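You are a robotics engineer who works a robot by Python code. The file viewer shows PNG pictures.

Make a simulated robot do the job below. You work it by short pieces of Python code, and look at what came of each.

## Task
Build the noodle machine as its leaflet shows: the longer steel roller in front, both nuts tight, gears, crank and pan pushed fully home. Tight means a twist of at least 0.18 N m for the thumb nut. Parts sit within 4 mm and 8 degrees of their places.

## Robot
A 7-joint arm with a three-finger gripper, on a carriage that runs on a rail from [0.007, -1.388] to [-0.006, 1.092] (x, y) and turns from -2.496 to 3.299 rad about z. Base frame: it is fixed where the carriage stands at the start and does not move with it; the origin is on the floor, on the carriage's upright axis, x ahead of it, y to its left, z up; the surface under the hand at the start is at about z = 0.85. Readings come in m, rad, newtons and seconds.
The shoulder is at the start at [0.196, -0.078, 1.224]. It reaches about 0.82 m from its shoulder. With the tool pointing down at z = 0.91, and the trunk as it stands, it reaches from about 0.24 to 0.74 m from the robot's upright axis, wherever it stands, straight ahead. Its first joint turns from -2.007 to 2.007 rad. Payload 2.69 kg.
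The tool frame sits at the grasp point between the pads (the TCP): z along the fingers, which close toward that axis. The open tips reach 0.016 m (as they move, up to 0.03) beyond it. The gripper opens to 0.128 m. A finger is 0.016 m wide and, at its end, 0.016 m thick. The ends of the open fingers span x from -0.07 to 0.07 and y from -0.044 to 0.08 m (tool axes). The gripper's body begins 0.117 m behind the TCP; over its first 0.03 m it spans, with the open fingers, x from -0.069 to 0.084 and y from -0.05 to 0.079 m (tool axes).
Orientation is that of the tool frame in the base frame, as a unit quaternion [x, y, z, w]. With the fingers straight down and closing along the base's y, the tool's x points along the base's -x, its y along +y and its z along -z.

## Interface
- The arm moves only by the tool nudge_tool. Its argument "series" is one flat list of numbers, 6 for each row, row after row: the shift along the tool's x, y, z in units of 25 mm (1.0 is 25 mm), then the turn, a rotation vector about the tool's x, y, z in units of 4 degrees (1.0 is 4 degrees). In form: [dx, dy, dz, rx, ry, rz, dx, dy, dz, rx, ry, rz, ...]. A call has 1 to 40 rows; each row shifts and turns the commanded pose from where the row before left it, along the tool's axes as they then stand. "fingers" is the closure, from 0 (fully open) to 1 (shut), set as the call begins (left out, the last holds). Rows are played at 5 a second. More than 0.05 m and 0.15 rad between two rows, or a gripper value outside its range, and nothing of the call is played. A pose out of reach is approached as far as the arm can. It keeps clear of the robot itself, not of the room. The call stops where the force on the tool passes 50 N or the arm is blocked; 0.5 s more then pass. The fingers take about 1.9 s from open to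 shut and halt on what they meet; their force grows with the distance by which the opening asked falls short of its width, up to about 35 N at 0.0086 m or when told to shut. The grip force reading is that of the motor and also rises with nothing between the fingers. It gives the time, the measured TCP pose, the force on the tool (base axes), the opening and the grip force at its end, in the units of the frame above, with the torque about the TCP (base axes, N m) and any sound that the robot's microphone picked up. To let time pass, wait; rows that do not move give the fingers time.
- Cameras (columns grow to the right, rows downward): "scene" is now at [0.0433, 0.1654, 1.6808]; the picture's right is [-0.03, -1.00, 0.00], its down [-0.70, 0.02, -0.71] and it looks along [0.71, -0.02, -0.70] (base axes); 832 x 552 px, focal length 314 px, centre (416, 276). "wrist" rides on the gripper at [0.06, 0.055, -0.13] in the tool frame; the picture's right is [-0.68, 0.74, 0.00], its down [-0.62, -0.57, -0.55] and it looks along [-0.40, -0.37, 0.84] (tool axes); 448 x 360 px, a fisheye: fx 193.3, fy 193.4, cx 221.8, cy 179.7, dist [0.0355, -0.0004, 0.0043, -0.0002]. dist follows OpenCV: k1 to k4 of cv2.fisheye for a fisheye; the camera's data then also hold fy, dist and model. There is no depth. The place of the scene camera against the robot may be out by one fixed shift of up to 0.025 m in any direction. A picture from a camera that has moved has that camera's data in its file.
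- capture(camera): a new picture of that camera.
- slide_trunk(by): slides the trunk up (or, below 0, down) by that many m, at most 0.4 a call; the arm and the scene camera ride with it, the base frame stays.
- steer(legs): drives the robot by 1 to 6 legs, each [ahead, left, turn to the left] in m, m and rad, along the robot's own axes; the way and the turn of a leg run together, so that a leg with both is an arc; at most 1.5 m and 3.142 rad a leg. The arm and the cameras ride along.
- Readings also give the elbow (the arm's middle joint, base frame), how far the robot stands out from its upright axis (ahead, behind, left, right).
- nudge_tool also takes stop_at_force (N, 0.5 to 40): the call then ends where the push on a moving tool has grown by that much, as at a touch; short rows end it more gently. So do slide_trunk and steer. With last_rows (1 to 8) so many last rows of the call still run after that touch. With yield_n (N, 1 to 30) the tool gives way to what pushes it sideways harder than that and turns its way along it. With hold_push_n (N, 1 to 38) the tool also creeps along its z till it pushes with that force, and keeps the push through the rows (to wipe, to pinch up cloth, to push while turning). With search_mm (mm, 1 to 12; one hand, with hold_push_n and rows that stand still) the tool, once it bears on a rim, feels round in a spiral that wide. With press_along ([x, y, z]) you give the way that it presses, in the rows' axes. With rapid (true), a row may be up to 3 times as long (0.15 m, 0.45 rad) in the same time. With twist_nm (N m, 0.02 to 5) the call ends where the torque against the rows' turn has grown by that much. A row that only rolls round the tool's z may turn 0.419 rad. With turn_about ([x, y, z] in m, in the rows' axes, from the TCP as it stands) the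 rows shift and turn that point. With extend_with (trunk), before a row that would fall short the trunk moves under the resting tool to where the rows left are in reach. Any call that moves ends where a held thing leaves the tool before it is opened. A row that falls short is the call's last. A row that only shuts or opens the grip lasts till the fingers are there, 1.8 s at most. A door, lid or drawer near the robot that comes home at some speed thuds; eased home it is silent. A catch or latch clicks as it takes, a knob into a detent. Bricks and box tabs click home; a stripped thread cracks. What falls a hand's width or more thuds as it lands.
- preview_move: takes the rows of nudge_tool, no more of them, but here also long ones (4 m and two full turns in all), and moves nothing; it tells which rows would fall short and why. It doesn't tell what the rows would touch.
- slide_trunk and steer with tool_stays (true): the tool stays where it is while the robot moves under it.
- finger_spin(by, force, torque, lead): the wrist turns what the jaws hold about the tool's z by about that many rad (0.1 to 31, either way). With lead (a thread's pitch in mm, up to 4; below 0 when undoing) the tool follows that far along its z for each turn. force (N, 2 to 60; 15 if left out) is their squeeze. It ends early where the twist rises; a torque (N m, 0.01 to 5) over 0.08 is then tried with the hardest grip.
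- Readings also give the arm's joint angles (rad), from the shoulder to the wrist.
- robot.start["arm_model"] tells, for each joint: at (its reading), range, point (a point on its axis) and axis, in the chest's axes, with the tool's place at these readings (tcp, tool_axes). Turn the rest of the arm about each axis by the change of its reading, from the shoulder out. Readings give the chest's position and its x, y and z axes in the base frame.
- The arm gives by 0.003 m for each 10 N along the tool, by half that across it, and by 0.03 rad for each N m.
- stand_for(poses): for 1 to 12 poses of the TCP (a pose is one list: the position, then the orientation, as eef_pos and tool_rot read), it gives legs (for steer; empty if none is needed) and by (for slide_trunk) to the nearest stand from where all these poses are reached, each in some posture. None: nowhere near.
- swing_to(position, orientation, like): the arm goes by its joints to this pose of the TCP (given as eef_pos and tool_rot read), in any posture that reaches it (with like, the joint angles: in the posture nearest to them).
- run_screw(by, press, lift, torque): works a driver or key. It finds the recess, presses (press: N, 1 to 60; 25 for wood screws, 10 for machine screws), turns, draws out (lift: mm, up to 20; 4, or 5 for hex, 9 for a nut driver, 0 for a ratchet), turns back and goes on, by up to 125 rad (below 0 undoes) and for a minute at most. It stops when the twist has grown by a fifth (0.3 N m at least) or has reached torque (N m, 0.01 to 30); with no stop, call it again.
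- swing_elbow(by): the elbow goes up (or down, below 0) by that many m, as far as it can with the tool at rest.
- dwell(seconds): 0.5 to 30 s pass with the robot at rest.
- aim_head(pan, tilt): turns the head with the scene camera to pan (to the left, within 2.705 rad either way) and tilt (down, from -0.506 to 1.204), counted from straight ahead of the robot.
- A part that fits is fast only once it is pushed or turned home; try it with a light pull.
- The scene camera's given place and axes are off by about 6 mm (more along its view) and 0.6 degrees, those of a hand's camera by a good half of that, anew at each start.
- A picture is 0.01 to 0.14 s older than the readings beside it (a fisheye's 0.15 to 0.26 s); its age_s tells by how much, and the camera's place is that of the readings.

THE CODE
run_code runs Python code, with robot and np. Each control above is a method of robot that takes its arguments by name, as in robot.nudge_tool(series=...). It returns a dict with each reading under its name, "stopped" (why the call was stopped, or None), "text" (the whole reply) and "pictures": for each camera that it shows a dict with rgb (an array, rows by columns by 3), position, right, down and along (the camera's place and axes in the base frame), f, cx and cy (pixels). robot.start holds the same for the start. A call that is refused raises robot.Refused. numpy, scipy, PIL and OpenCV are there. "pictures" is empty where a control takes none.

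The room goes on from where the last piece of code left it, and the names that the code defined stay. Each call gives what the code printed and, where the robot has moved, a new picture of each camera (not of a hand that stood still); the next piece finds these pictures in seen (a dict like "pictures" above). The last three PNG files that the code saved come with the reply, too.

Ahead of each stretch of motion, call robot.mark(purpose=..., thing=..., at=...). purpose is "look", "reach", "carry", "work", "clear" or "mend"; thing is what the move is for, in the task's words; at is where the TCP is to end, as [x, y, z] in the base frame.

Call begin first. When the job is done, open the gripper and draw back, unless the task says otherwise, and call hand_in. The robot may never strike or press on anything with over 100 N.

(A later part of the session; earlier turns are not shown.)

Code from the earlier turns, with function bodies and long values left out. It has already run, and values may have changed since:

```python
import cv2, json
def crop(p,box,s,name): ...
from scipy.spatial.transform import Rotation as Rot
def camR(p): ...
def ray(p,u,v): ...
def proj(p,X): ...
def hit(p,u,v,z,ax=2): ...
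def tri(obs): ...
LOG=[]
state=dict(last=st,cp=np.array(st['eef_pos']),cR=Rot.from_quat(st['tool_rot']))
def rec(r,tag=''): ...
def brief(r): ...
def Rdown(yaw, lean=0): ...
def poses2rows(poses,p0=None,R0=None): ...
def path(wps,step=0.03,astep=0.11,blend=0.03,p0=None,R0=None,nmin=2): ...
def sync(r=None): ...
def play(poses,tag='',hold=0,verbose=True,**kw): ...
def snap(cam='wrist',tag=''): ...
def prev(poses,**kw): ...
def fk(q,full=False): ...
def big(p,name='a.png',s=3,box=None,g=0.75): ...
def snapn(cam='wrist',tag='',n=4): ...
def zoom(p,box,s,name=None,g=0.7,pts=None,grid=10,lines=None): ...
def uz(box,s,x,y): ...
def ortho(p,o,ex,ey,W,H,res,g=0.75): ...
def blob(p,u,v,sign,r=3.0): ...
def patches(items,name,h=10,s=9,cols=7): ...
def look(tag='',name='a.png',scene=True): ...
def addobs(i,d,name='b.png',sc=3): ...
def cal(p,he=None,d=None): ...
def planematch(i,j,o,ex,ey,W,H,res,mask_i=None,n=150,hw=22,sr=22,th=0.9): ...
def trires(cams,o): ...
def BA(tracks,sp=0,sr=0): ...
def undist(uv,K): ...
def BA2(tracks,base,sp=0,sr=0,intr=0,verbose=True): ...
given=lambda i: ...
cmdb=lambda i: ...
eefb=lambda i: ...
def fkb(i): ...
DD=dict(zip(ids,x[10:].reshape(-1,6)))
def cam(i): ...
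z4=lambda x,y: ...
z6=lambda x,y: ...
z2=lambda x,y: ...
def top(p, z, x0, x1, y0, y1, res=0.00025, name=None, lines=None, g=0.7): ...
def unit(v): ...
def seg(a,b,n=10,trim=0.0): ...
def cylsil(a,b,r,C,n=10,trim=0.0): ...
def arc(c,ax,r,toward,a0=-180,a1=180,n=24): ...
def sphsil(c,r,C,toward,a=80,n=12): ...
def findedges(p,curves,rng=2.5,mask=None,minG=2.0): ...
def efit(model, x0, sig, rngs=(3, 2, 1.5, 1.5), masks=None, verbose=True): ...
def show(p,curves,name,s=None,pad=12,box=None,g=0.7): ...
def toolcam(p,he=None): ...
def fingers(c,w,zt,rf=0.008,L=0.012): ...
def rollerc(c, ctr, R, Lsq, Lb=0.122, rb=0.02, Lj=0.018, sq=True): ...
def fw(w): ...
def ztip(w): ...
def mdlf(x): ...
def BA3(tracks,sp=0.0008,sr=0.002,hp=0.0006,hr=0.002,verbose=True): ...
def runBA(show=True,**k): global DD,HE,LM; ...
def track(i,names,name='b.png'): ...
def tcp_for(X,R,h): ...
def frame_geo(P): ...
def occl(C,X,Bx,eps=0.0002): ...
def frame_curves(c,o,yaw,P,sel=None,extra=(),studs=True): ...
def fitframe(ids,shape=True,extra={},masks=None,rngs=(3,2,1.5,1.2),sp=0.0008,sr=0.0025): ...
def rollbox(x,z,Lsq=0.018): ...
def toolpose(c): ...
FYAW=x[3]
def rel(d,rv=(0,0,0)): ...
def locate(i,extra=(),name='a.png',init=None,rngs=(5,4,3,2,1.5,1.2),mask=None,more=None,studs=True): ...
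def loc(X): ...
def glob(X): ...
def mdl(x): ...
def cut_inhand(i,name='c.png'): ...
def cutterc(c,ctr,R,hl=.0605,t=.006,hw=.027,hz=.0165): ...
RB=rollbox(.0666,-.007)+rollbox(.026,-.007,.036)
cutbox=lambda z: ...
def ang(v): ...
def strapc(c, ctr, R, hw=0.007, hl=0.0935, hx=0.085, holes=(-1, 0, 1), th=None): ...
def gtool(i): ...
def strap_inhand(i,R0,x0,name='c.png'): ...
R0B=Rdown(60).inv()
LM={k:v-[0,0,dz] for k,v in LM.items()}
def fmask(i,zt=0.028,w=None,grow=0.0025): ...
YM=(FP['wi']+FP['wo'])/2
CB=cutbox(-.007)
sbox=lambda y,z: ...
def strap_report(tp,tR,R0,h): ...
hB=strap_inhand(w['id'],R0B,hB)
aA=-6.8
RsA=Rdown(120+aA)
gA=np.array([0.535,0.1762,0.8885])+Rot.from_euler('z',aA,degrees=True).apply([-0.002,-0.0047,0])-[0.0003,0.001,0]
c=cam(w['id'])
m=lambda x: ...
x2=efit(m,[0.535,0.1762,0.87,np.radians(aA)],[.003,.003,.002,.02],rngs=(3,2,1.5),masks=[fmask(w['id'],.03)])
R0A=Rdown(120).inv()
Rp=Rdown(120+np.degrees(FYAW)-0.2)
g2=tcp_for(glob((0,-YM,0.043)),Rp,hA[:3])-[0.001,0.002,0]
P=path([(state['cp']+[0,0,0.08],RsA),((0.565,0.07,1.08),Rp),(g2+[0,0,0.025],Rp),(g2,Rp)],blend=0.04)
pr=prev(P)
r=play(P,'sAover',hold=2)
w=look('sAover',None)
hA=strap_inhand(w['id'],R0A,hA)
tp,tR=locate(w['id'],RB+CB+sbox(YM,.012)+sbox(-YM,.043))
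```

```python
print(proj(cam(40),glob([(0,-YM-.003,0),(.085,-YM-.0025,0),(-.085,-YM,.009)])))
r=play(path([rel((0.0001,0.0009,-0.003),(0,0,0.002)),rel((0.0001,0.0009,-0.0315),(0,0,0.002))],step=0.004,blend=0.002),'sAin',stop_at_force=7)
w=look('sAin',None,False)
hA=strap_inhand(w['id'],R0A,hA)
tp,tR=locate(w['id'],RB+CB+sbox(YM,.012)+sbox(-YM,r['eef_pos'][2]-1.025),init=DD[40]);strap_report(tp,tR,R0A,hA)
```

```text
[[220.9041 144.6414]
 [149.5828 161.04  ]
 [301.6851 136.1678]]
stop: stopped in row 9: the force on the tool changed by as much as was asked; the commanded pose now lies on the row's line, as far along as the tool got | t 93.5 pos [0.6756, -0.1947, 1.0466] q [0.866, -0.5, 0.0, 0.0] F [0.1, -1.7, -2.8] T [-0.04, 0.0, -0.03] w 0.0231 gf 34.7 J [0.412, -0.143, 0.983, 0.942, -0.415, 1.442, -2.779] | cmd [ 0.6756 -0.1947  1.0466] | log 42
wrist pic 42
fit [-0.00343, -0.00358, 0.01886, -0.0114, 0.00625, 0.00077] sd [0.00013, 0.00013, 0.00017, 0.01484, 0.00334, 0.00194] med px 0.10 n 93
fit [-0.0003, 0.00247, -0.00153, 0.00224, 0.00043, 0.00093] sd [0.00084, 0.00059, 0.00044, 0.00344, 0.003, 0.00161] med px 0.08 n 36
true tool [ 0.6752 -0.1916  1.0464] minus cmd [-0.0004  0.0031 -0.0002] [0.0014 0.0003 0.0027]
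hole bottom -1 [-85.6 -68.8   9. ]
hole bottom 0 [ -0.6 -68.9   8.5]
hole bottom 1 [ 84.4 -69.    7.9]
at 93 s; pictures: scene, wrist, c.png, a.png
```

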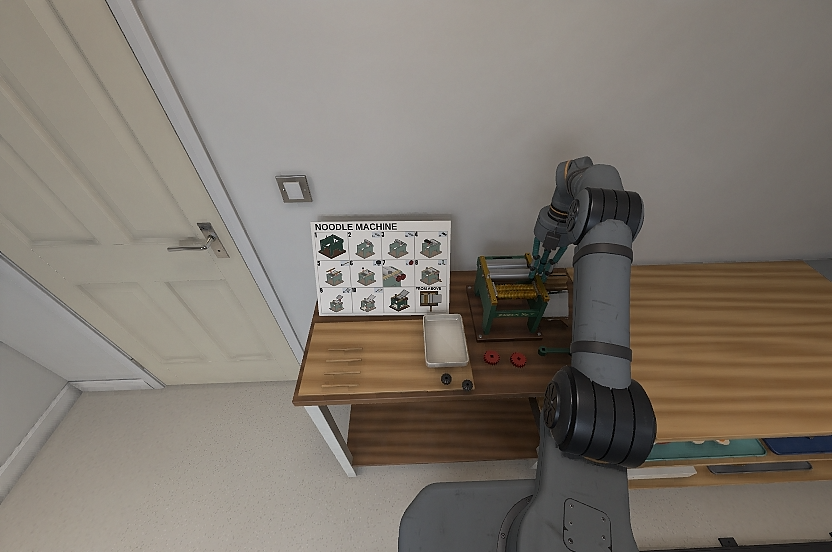

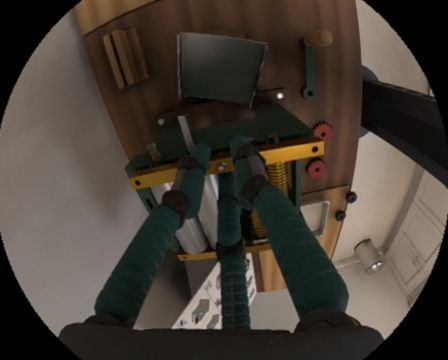

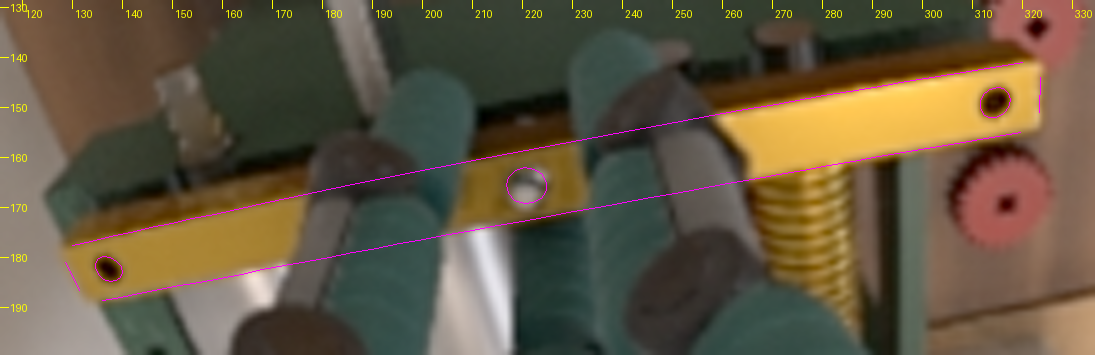

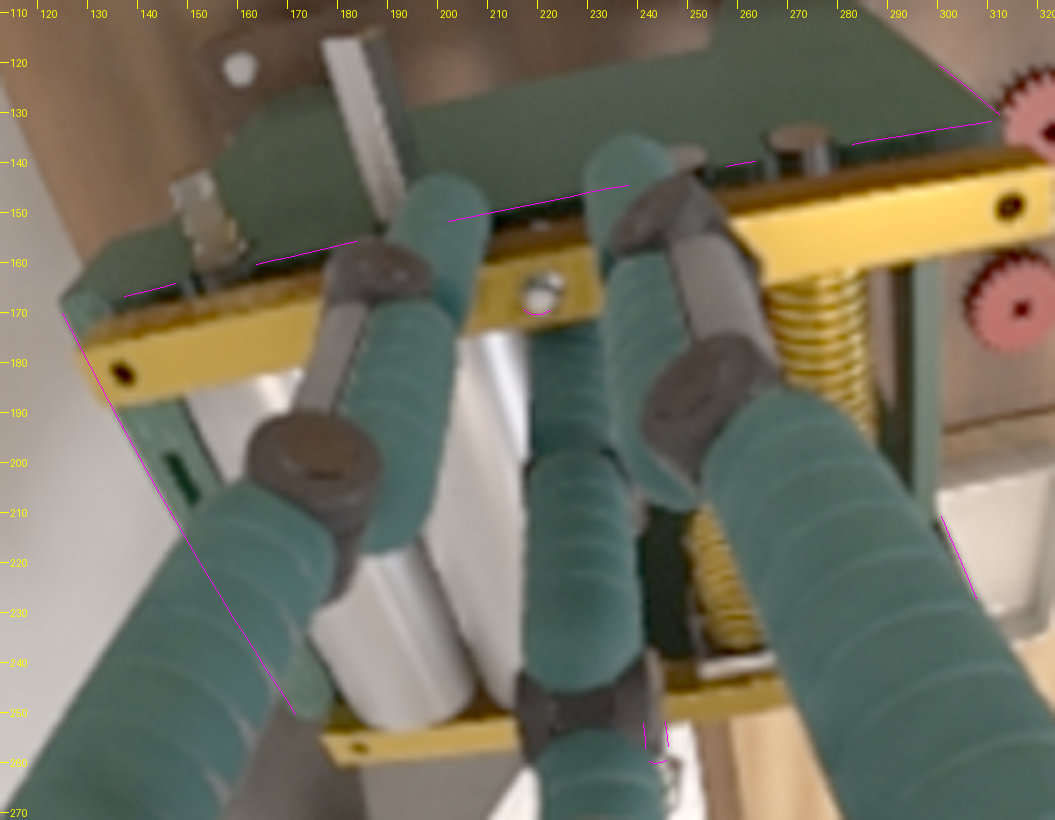

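```python
import re
state['cp']=np.array([0.6738,-0.1933,1.0466]);state['cR']=Rot.from_rotvec([0,0,.002])*Rp
def play(poses,tag='',hold=0,verbose=True,**kw):
    rows=poses2rows(poses)+[0.]*6*hold;allp=[(state['cp'],state['cR'])]+list(poses);off=np.array(state['last']['eef_pos'])-state['cp']
    r=robot.nudge_tool(series=rows,**kw)
    state['cp']=np.asarray(allp[-1][0],float);state['cR']=allp[-1][1]
    rec(r,tag)
    if r['stopped']:
        m_=re.search(r'in row (\d+)',r['stopped'])
        if m_ and "row's line" in r['stopped'] and int(m_.group(1))<=len(poses):
            k=int(m_.group(1));a,b=np.asarray(allp[k-1][0]),np.asarray(allp[k][0])
            if np.linalg.norm(b-a)>1e-5: d=unit(b-a);state['cp']=a+d*((np.array(r['eef_pos'])-a)@d);state['cR']=allp[k][1]
            else: sync(r)
        else: sync(r)
    if verbose: brief(r)
    return r
r=play([rel((0.0005,-0.0009,0.0003))]+[rel((0.0005,-0.0009,-z)) for z in (.001,.003,.006,.0085,.0105)],'sAin2',stop_at_force=8)
w=look('sAin2',None,False)
hA=strap_inhand(w['id'],R0A,hA)
tp,tR=locate(w['id'],RB+CB+sbox(YM,.012)+sbox(-YM,r['eef_pos'][2]-1.025),init=DD[42]);strap_report(tp,tR,R0A,hA)
```

```text
stop: None | t 94.9 pos [0.6776, -0.1936, 1.0372] q [0.867, -0.498, 0.0, 0.0] F [0.7, -3.9, 1.2] T [-0.02, 0.21, 0.11] w 0.0231 gf 35.0 J [0.412, -0.143, 1.0, 0.944, -0.405, 1.419, -2.773] | cmd [ 0.6743 -0.1942  1.0361] | log 43
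wrist pic 43
fit [-0.00382, -0.003, 0.01907, -0.02913, -0.00775, -0.00627] sd [0.00014, 0.00014, 0.00019, 0.01524, 0.00385, 0.00222] med px 0.12 n 89
fit [-0.00023, 0.00147, 0.00085, 0.00224, -0.00119, 0.00197] sd [0.0006, 0.00066, 0.00066, 0.00346, 0.00348, 0.00239] med px 0.10 n 15
true tool [ 0.6759 -0.1919  1.0377] minus cmd [0.0016 0.0023 0.0016] [ 0.001  -0.0034  0.0037]
hole bottom -1 [-85.3 -69.   -1.4]
hole bottom 0 [ -0.3 -69.4  -0.4]
hole bottom 1 [ 84.7 -69.7   0.5]
at 95 s; pictures: scene, wrist, c.png, a.png
```

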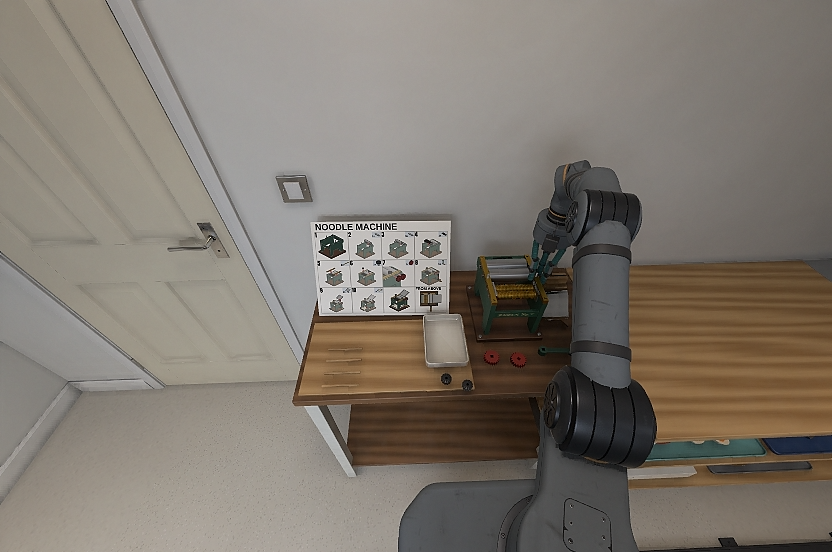

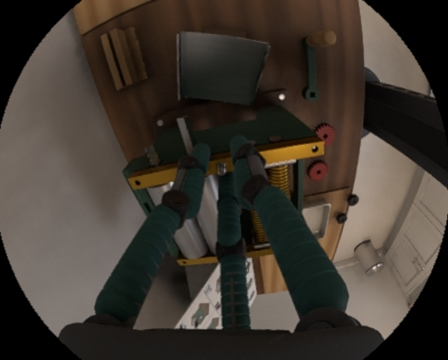

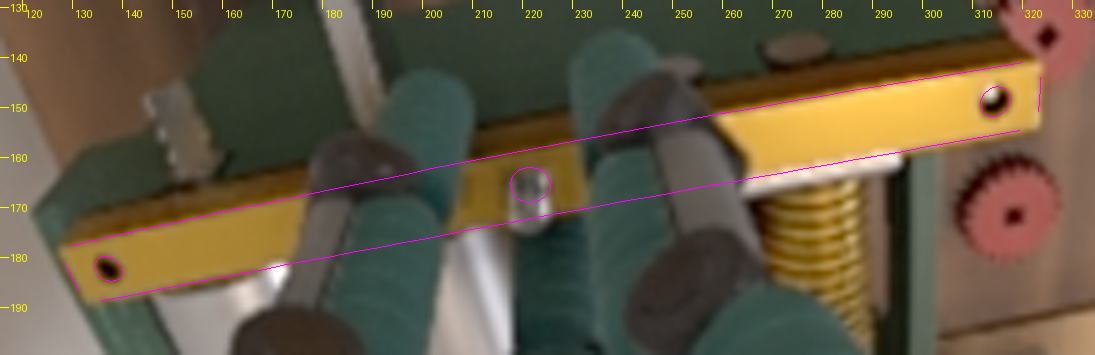

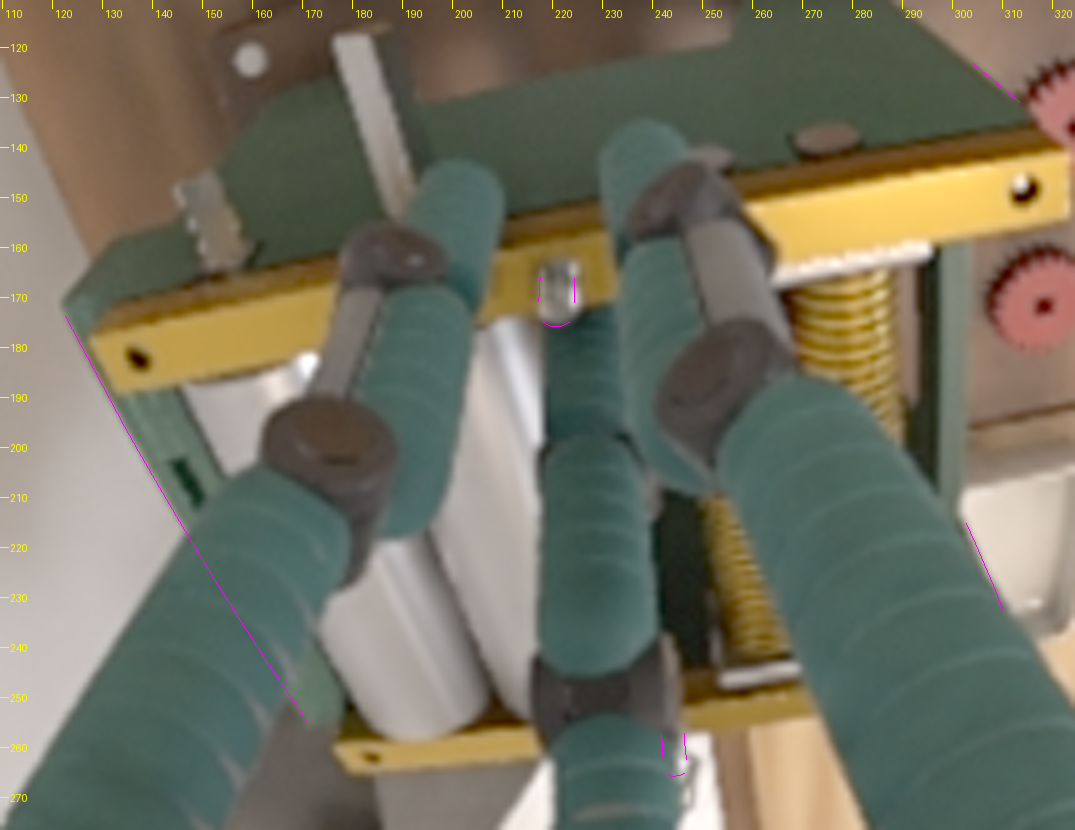

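```python
n2,e=tri([(cam(1),272.5,9),(cam(27),382,111.5),(cam(43),356.5,199.5)]);print(n2,e)
n1=LM['nut1'];it=[]
for i in (4,29,31,35,38,27,43,25):
    for nm,n in(('n1',n1),('n2',n2)):
        u,v=proj(cam(i),n-[0,0,.008])
        if 0<u<448 and 0<v<330: it.append((f'{nm}@{i}',LOG[i],u,v))
patches(it,'a.png',h=24,s=6,cols=4)
zoom(LOG[32],(430,365,480,398),20,'b.png')
```

```text
[0.4218 0.0302 0.8838] [array([-0.6, -0.1]), array([ 0.1, -2.2]), array([-1.3,  1.9])]
at 95 s; pictures: a.png, b.png
```

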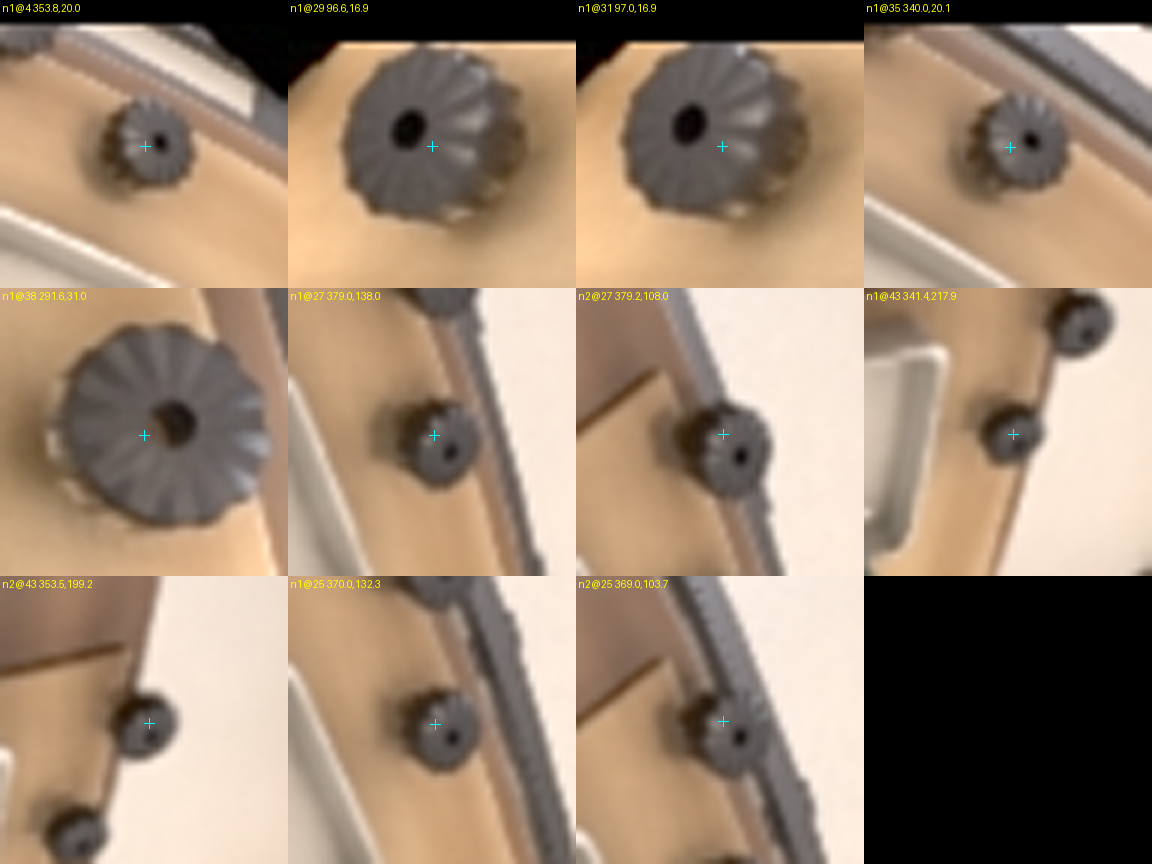

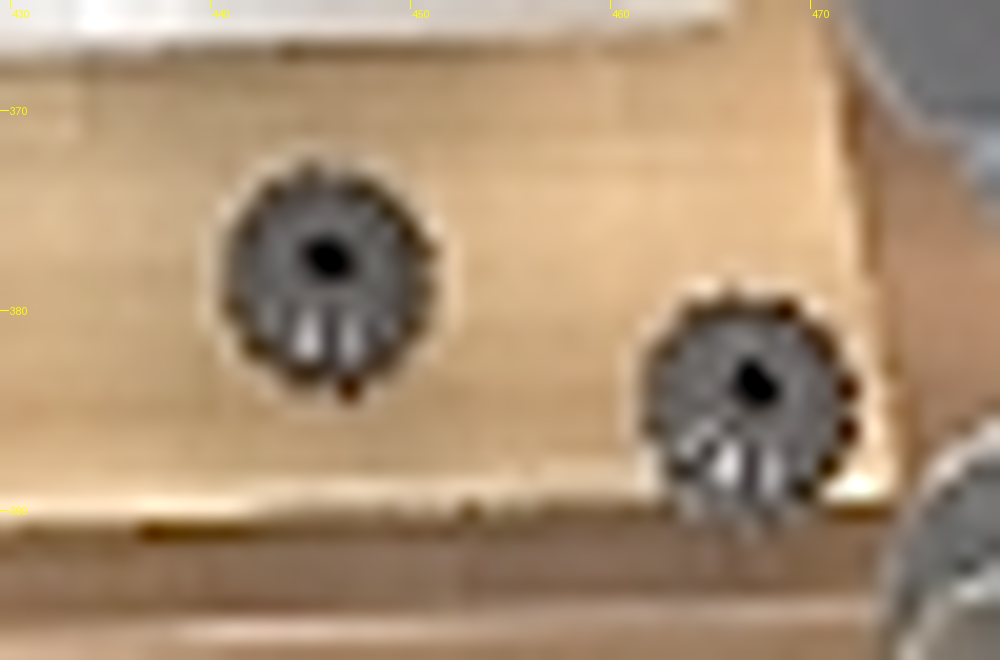

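```python
robot.mark(purpose='clear',thing='right strap',at=(state['cp']+[0,0,0.045]).tolist())
r=play([],hold=1,fingers=fw(0.040))
Rn=Rdown(120);gN=np.array([0.4418,0.0852,0.893])
robot.mark(purpose='reach',thing='first thumb nut',at=gN.tolist())
P=path([rel((0,0,0.055)),((0.53,-0.02,1.065),Rn),(gN+[0,0,0.07],Rn),(gN+[0,0,0.028],Rn)],blend=0.025)
r=play(P,'n1a',hold=2);w=look('n1a',None)
def nutc(c,t,ax=(0,0,1),rk=.014,dk=.007):
    t=np.asarray(t);ax=np.asarray(ax,float);return [arc(t,ax,.0032,[1,0,0],n=16),arc(t-dk*ax,ax,rk,t-c['position'],-85,85,24)]
c=cam(w['id']);m=lambda x:[(c,nutc(c,x[:3],rk=x[3],dk=x[4]))]
x=efit(m,[*n1,.014,.007],[.003,.003,.0005,.001,.003],rngs=(3,2,1.5),masks=[fmask(w['id'],.03,grow=.001)]);show(*m(x)[0],'c.png',pad=30)
tp,tR=gtool(w['id']);print('nut rel tcp',x[:3]-tp)
```

```text
stop: None | t 96.2 pos [0.6778, -0.1934, 1.0372] q [0.867, -0.498, 0.0, 0.0] F [-0.4, -0.2, 0.4] T [-0.01, 0.03, 0.0] w 0.0395 gf 0.1 J [0.412, -0.143, 1.0, 0.942, -0.407, 1.419, -2.773] | cmd [ 0.6743 -0.1942  1.0361] | log 44
stop: None | t 100.6 pos [0.4429, 0.0859, 0.9228] q [0.867, -0.498, 0.0, 0.0] F [-0.2, 0.3, -1.9] T [0.01, 0.0, -0.02] w 0.0395 gf 0.1 J [0.18, -0.644, 0.717, 2.405, -0.016, 0.023, -1.63] | cmd [0.4418 0.0852 0.921 ] | log 44
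wrist pic 44
fit [0.44184, 0.0855, 0.88216, 0.01381, 0.00175] sd [0.00015, 0.0003, 0.0005, 0.00035, 0.00093] med px 0.21 n 37
nut rel tcp [-0.0006 -0.0014 -0.0389]
at 101 s; pictures: scene, wrist, c.png
```

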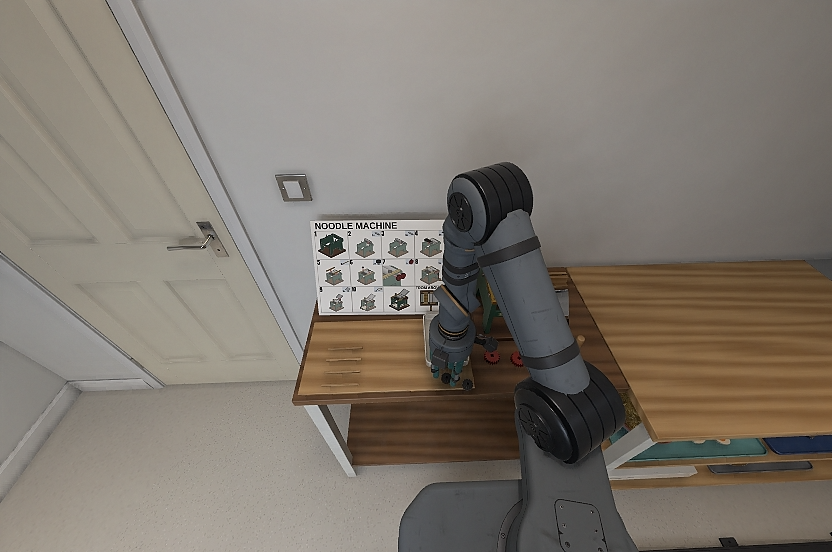

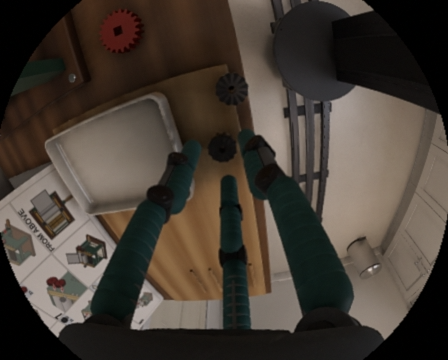

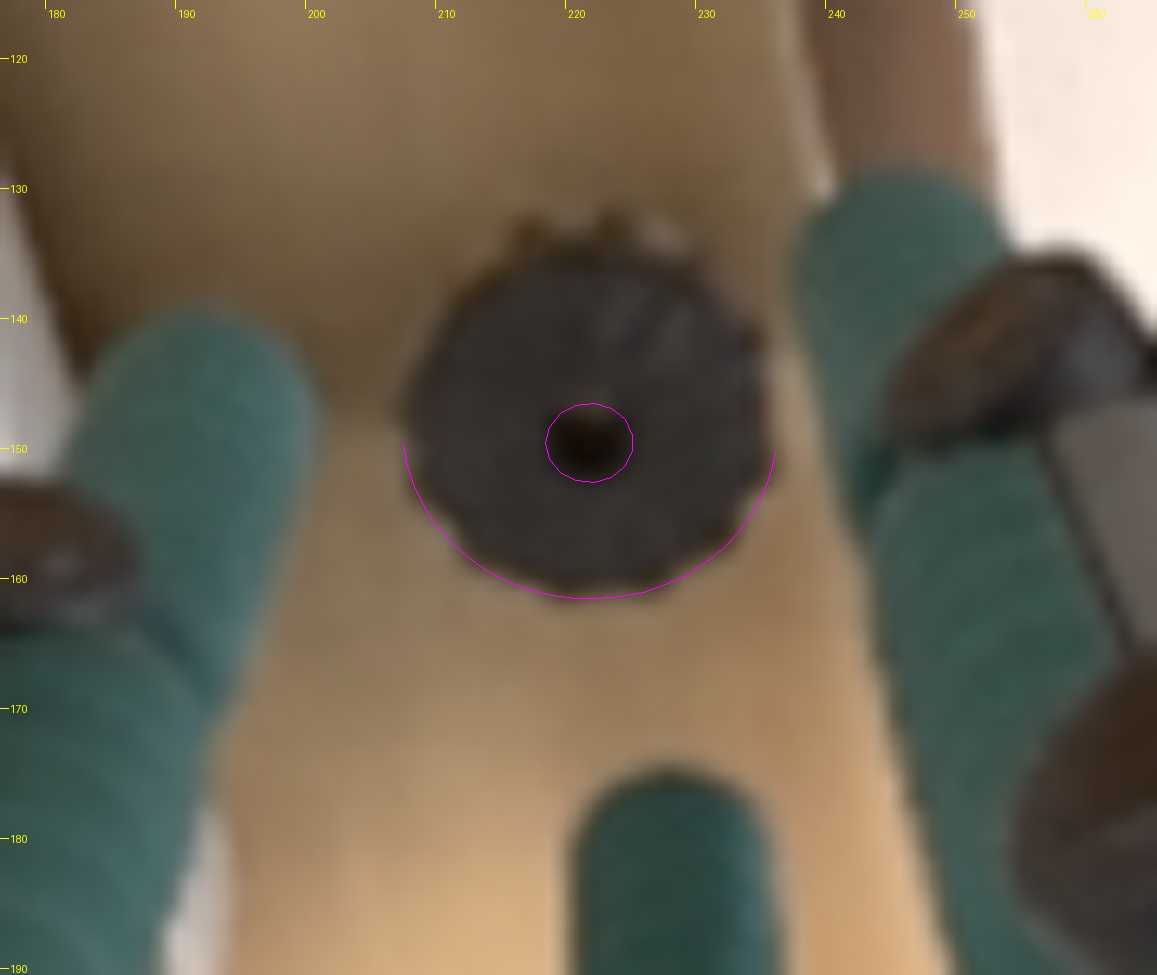

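```python
print(state['last']['chest position'])
x=efit(lambda x:[(c,nutc(c,x[:3],rk=.0138,dk=.0015))],[*n2[:2],0.882],[.003,.003,.0003],rngs=(4,3,2,1.5));n2=x-[0.0004,0.001,0]
r=play(path([rel((-0.0005,-0.0012,-0.008)),rel((-0.0005,-0.0012,-0.0258))],step=0.007),'n1b',stop_at_force=4);assert not r['stopped']
r=play([],hold=1,fingers=fw(0.018));assert 0.024<r['gripper_width']<0.031
Rn=Rdown(130);g2=glob((0,YM,0.025+0.024+0.0135+0.005))-[0.001,0.002,0]
robot.mark(purpose='carry',thing='first thumb nut',at=(g2-[0,0,.007]).tolist())
P=path([(state['cp']+[0,0,0.07],Rdown(120)),((0.54,0.02,1.085),Rdown(125)),(g2+[0,0,0.02],Rn),(g2,Rn)],blend=0.04)
pr=prev(P);assert 'every row' in pr['text']
r=play(P,'n1over',hold=2);w=look('n1over',None)
def nut_inhand(i,z0=0.0135,name='c.png'):
    c=toolcam(i);m=lambda x:[(c,nutc(c,x[:3],(0,0,-1),rk=.0138,dk=.0015))]
    x=efit(m,[0,0,z0],[.0005,.0005,.004],rngs=(3,2,1.5),masks=[fmask(i,.029,grow=.0005)]);show(*m(x)[0],name,pad=30,g=.5);return x
hN=nut_inhand(w['id'])
SB=sbox(YM,.012)+sbox(-YM,.012)
straps=lambda c:sum([strapc(c,glob((0,s*YM,.012)),Rot.from_euler('z',FYAW),.0069,.094,.085,holes=(-1,1)) for s in(1,-1)],[])
def diskmask(c,X,r):
    m=np.zeros((360,448),np.uint8);cv2.fillPoly(m,[proj(c,sphsil(np.asarray(X,float),r,c['position'],[0.3,0.2,1],180,30)).round().astype(np.int32)],1);return m>0
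tp,tR=locate(w['id'],RB+CB+SB,more=straps,mask=diskmask(toolcam(1),[0,0,.025],.02));print(loc(tp+tR.apply([hN[0],hN[1],hN[2]+.024])))
```

```text
[-0.0005, 0.0003, 1.2405]
fit [0.42175, 0.03221, 0.88201] sd [0.0001, 0.00011, 0.00029] med px 0.22 n 39
stop: None | t 102.2 pos [0.4409, 0.084, 0.8966] q [0.867, -0.498, 0.0, 0.0] F [-0.8, 0.6, -0.1] T [0.0, 0.01, -0.04] w 0.0395 gf 0.0 J [0.192, -0.66, 0.817, 2.382, 0.026, -0.066, -1.623] | cmd [0.4413 0.084  0.8952] | log 46
stop: None | t 102.9 pos [0.441, 0.084, 0.8966] q [0.867, -0.498, 0.0, 0.0] F [0.5, 0.4, 0.0] T [0.01, 0.04, -0.01] w 0.0263 gf 27.3 J [0.192, -0.66, 0.817, 2.382, 0.026, -0.066, -1.623] | cmd [0.4413 0.084  0.8952] | log 46
every row is in reach
stop: None | t 106.6 pos [0.6758, -0.0488, 1.0761] q [0.906, -0.423, -0.001, -0.002] F [0.2, -0.2, -0.7] T [-0.03, -0.02, 0.0] w 0.0263 gf 27.5 J [0.297, -0.288, 0.834, 1.114, -0.4, 1.412, -2.683] | cmd [ 0.6754 -0.0503  1.0745] | log 46
wrist pic 46
fit [-0.0005, 0.00054, 0.01356] sd [0.00034, 0.00034, 0.00083] med px 0.20 n 22
fit [-0.00071, -0.00051, 0.00156, 0.00424, 0.00673, 0.00136] sd [0.00036, 0.00041, 0.0001, 0.00192, 0.0015, 0.00054] med px 0.20 n 188
true tool [ 0.6758 -0.0485  1.076 ] minus cmd [0.0004 0.0018 0.0014] [0.0082 0.0058 0.0016]
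[-0.0016  0.0699  0.0314]
at 107 s; pictures: scene, wrist, c.png, a.png
```

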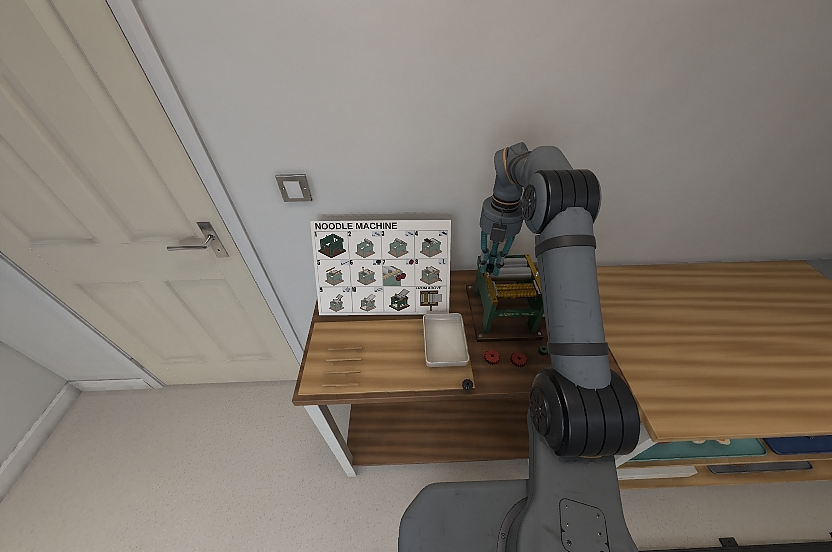

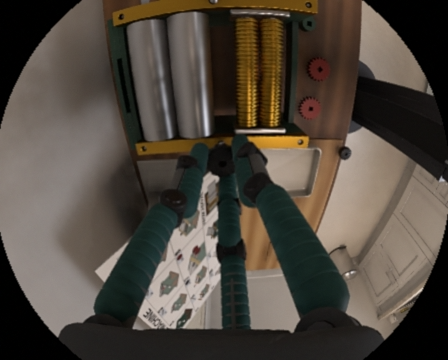

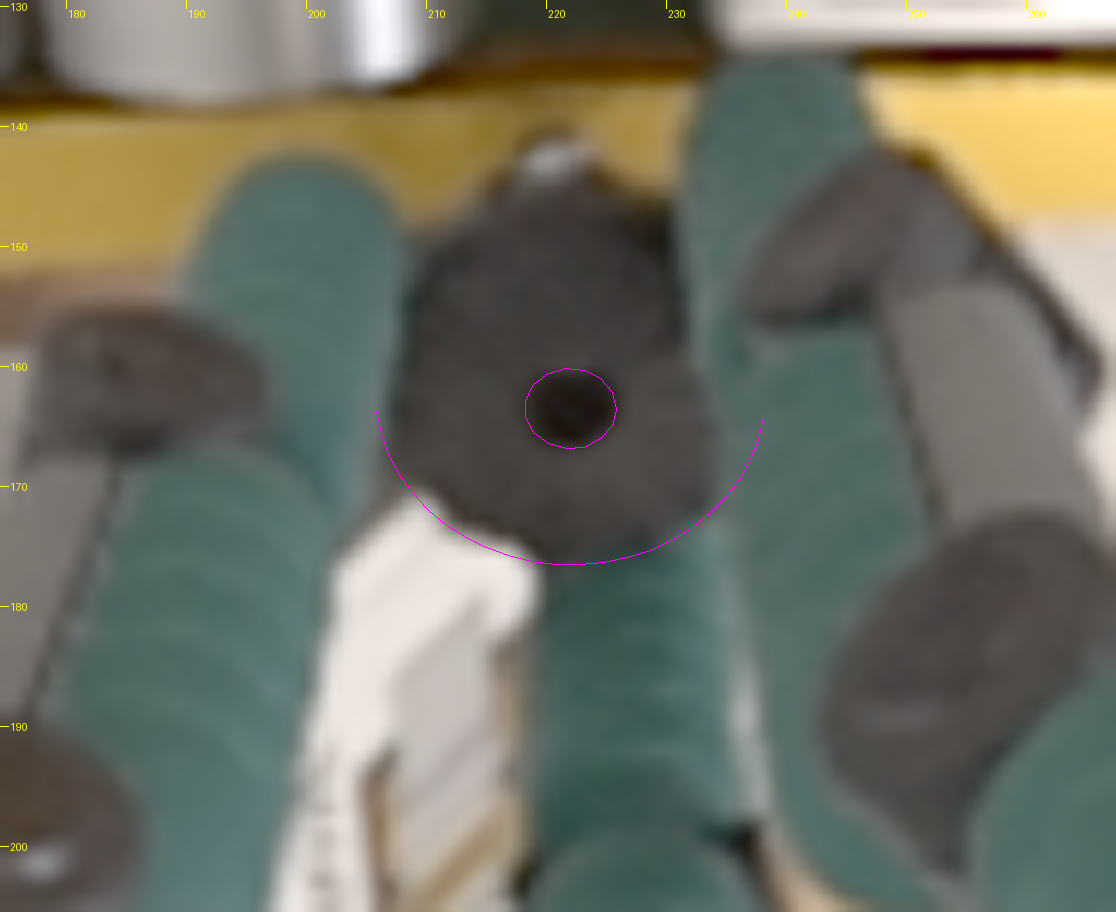

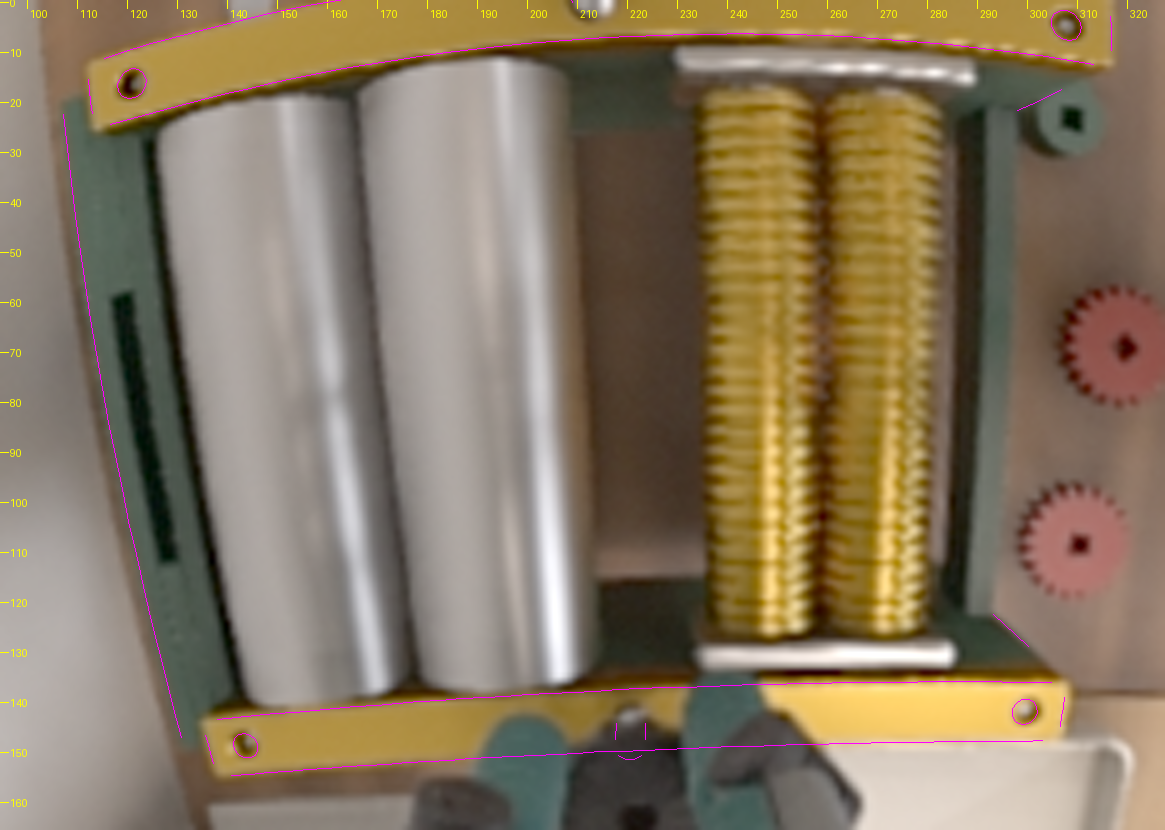

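```python
r=play(path([rel((0.0015,-0.0002,-0.003),(-0.004,-0.003,0)),rel((0.0015,-0.0002,-0.020),(-0.004,-0.003,0))],step=0.003,blend=0.001),'n1on',stop_at_force=4)
r=play([],hold=2)
w=look('n1on',None,False);hN=nut_inhand(w['id'])
tp,tR=locate(w['id'],RB+CB+SB,more=straps,mask=diskmask(toolcam(1),[0,0,.025],.02),init=DD[46]);print(loc(tp+tR.apply([hN[0],hN[1],hN[2]+.024])))
```

```text
stop: stopped in row 8: the force on the tool changed by as much as was asked; the commanded pose now lies on the row's line, as far along as the tool got | t 108.7 pos [0.6758, -0.049, 1.062] q [0.907, -0.422, 0.002, 0.001] F [-1.4, -0.8, 0.2] T [0.0, 0.01, -0.02] w 0.0263 gf 27.3 J [0.298, -0.293, 0.855, 1.129, -0.391, 1.367, -2.658] | cmd [ 0.6769 -0.0505  1.062 ] | log 48
stop: None | t 109.1 pos [0.6758, -0.049, 1.062] q [0.906, -0.423, 0.001, 0.002] F [-1.5, -1.9, -0.3] T [-0.02, 0.04, 0.0] w 0.0263 gf 27.0 J [0.297, -0.291, 0.859, 1.126, -0.391, 1.37, -2.66] | cmd [ 0.6769 -0.0505  1.062 ] | log 48
wrist pic 48
fit [-0.00048, 0.00048, 0.01377] sd [0.00034, 0.00034, 0.00083] med px 0.17 n 22
fit [0.0001, 0.00114, 0.00064, 0.00442, 0.00451, 0.00233] sd [0.00032, 0.00039, 0.00011, 0.00194, 0.0014, 0.00054] med px 0.22 n 170
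true tool [ 0.6767 -0.0487  1.0623] minus cmd [-0.0002  0.0018  0.0003] [0.0048 0.0086 0.0015]
[-0.0006  0.0694  0.0175]
at 109 s; pictures: scene, wrist, c.png, a.png
```

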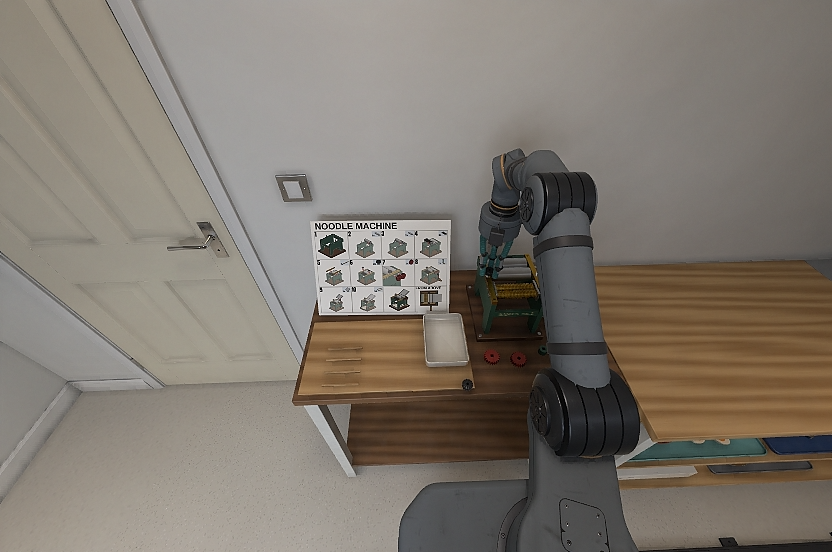

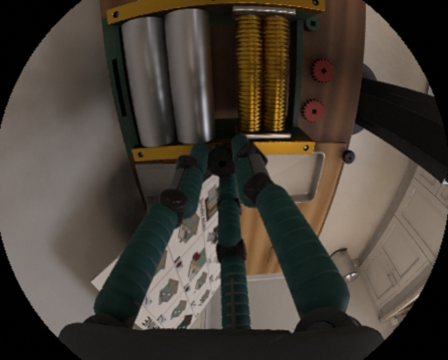

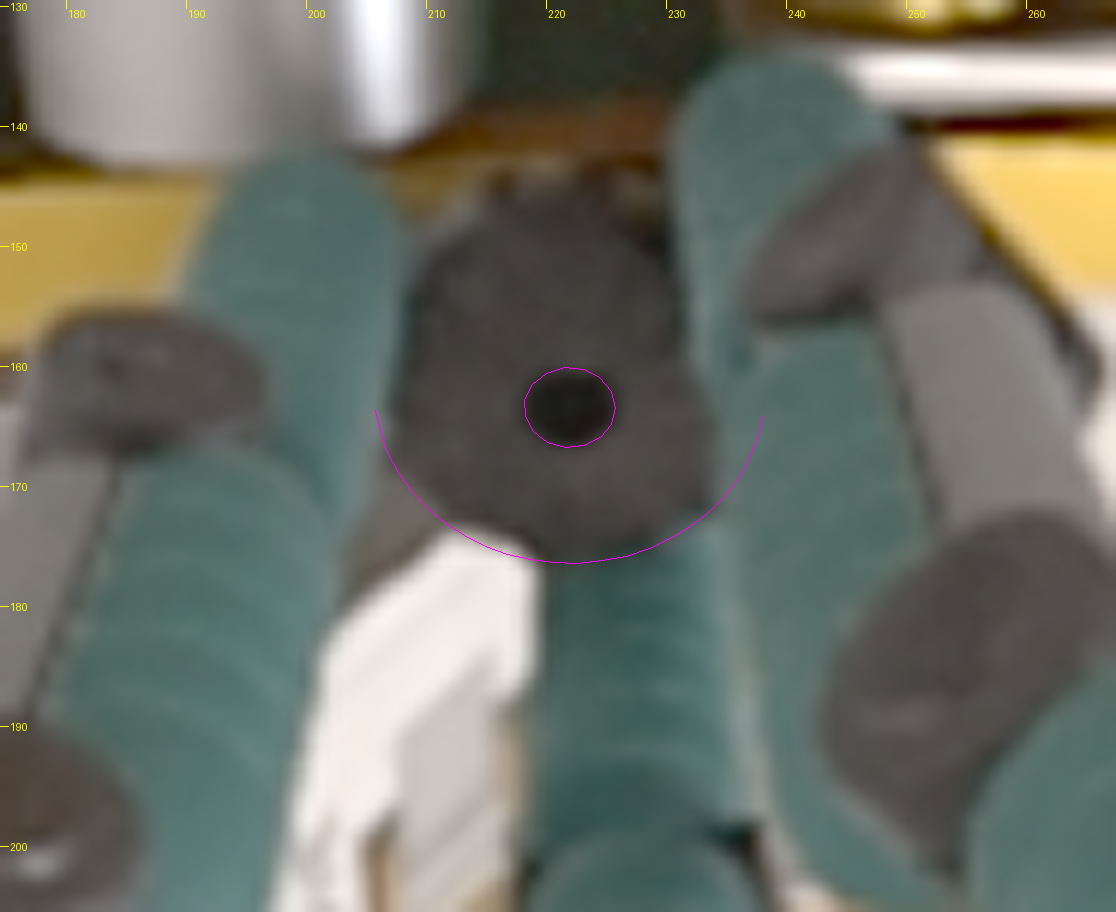

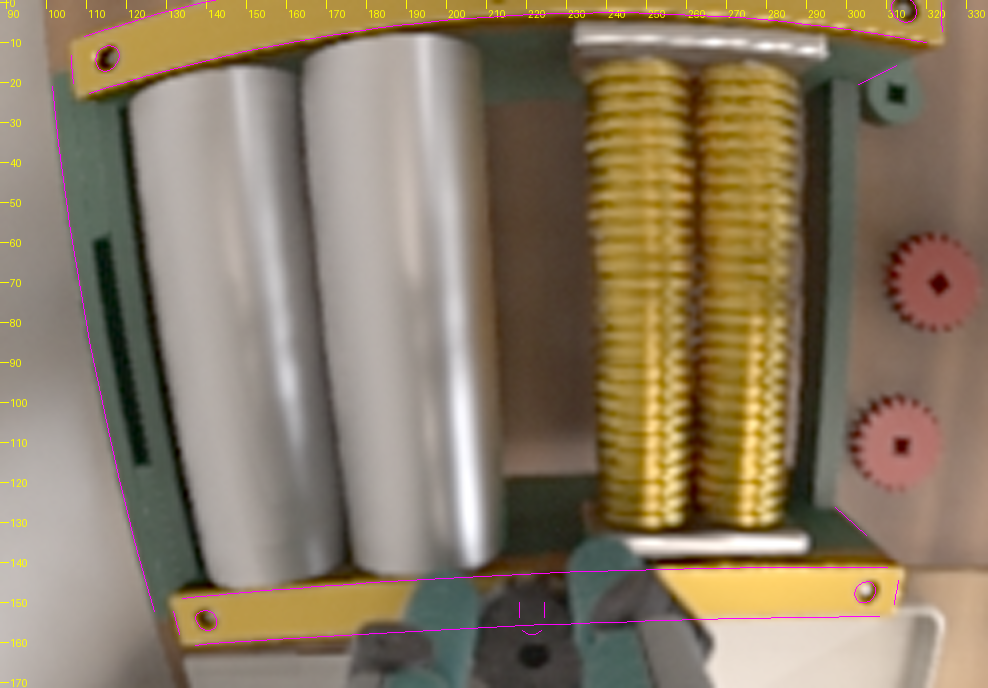

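```python
robot.mark(purpose='work',thing='first thumb nut',at=(state['cp']-[0,0,.005]).tolist())
def roll(a,n): return [(state['cp'].copy(),state['cR']*Rot.from_rotvec([0,0,a*(k+1)/n])) for k in range(n)]
r=play(roll(5.3,14),'n1t',hold_push_n=3,twist_nm=0.3);print(r['text'])
w=look('n1t',None,False);hN=nut_inhand(w['id'])
tp,tR=locate(w['id'],RB+CB+SB,more=straps,mask=diskmask(toolcam(1),[0,0,.025],.02));print(loc(tp+tR.apply([hN[0],hN[1],hN[2]+.024])))
```

```text
stop: None | t 112.4 pos [0.6779, -0.0494, 1.0602] q [0.999, 0.054, 0.0, 0.0] F [1.3, 0.4, 2.1] T [0.0, 0.04, 0.04] w 0.0263 gf 26.9 J [-0.29, 0.489, 0.897, 1.049, -0.405, 1.412, 2.433] | cmd [ 0.6769 -0.0505  1.062 ] | log 49
time: 112.4
eef_pos: [0.6779, -0.0494, 1.0602]
tool_rot: [0.999, 0.054, 0.0, 0.0]
ft_force: [1.3, 0.4, 2.1]
torque: [0.0, 0.04, 0.04]
gripper_width: 0.0263
finger_force: 26.9
joint angles: [-0.29, 0.489, 0.897, 1.049, -0.405, 1.412, 2.433]
elbow: [0.4536, -0.0047, 1.3915]
joints allow a turn about the tool's z of: [0.698, -5.585]
trunk travel left (down, up): [-0.859, 0.131]
robot x, y, heading: [-0.0009, -0.0002, 0.002]
stands out: [0.767, 0.218, 1.303, 1.599]
chest position: [0.0004, -0.0, 1.241]
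chest axes: [[1.0, 0.0, 0.0002], [0.0, 1.0, 0.0], [-0.0002, 0.0, 1.0]]
head pan, tilt: [-0.031, 0.782]
wrist pic 49
fit [-0.00054, 0.00052, 0.01368] sd [0.00033, 0.00035, 0.00085] med px 0.19 n 22
fit [0.00372, 0.00162, 0.00044, 0.00171, 0.00016, 0.01694] sd [0.00055, 0.00067, 0.00032, 0.00344, 0.00258, 0.00147] med px 0.24 n 84
true tool [ 0.6816 -0.0493  1.0616] minus cmd [ 0.0046  0.0012 -0.0004] [0.0043 0.0006 0.0149]
[0.0047 0.0681 0.0169]
at 112 s; pictures: scene, wrist, c.png, a.png
```

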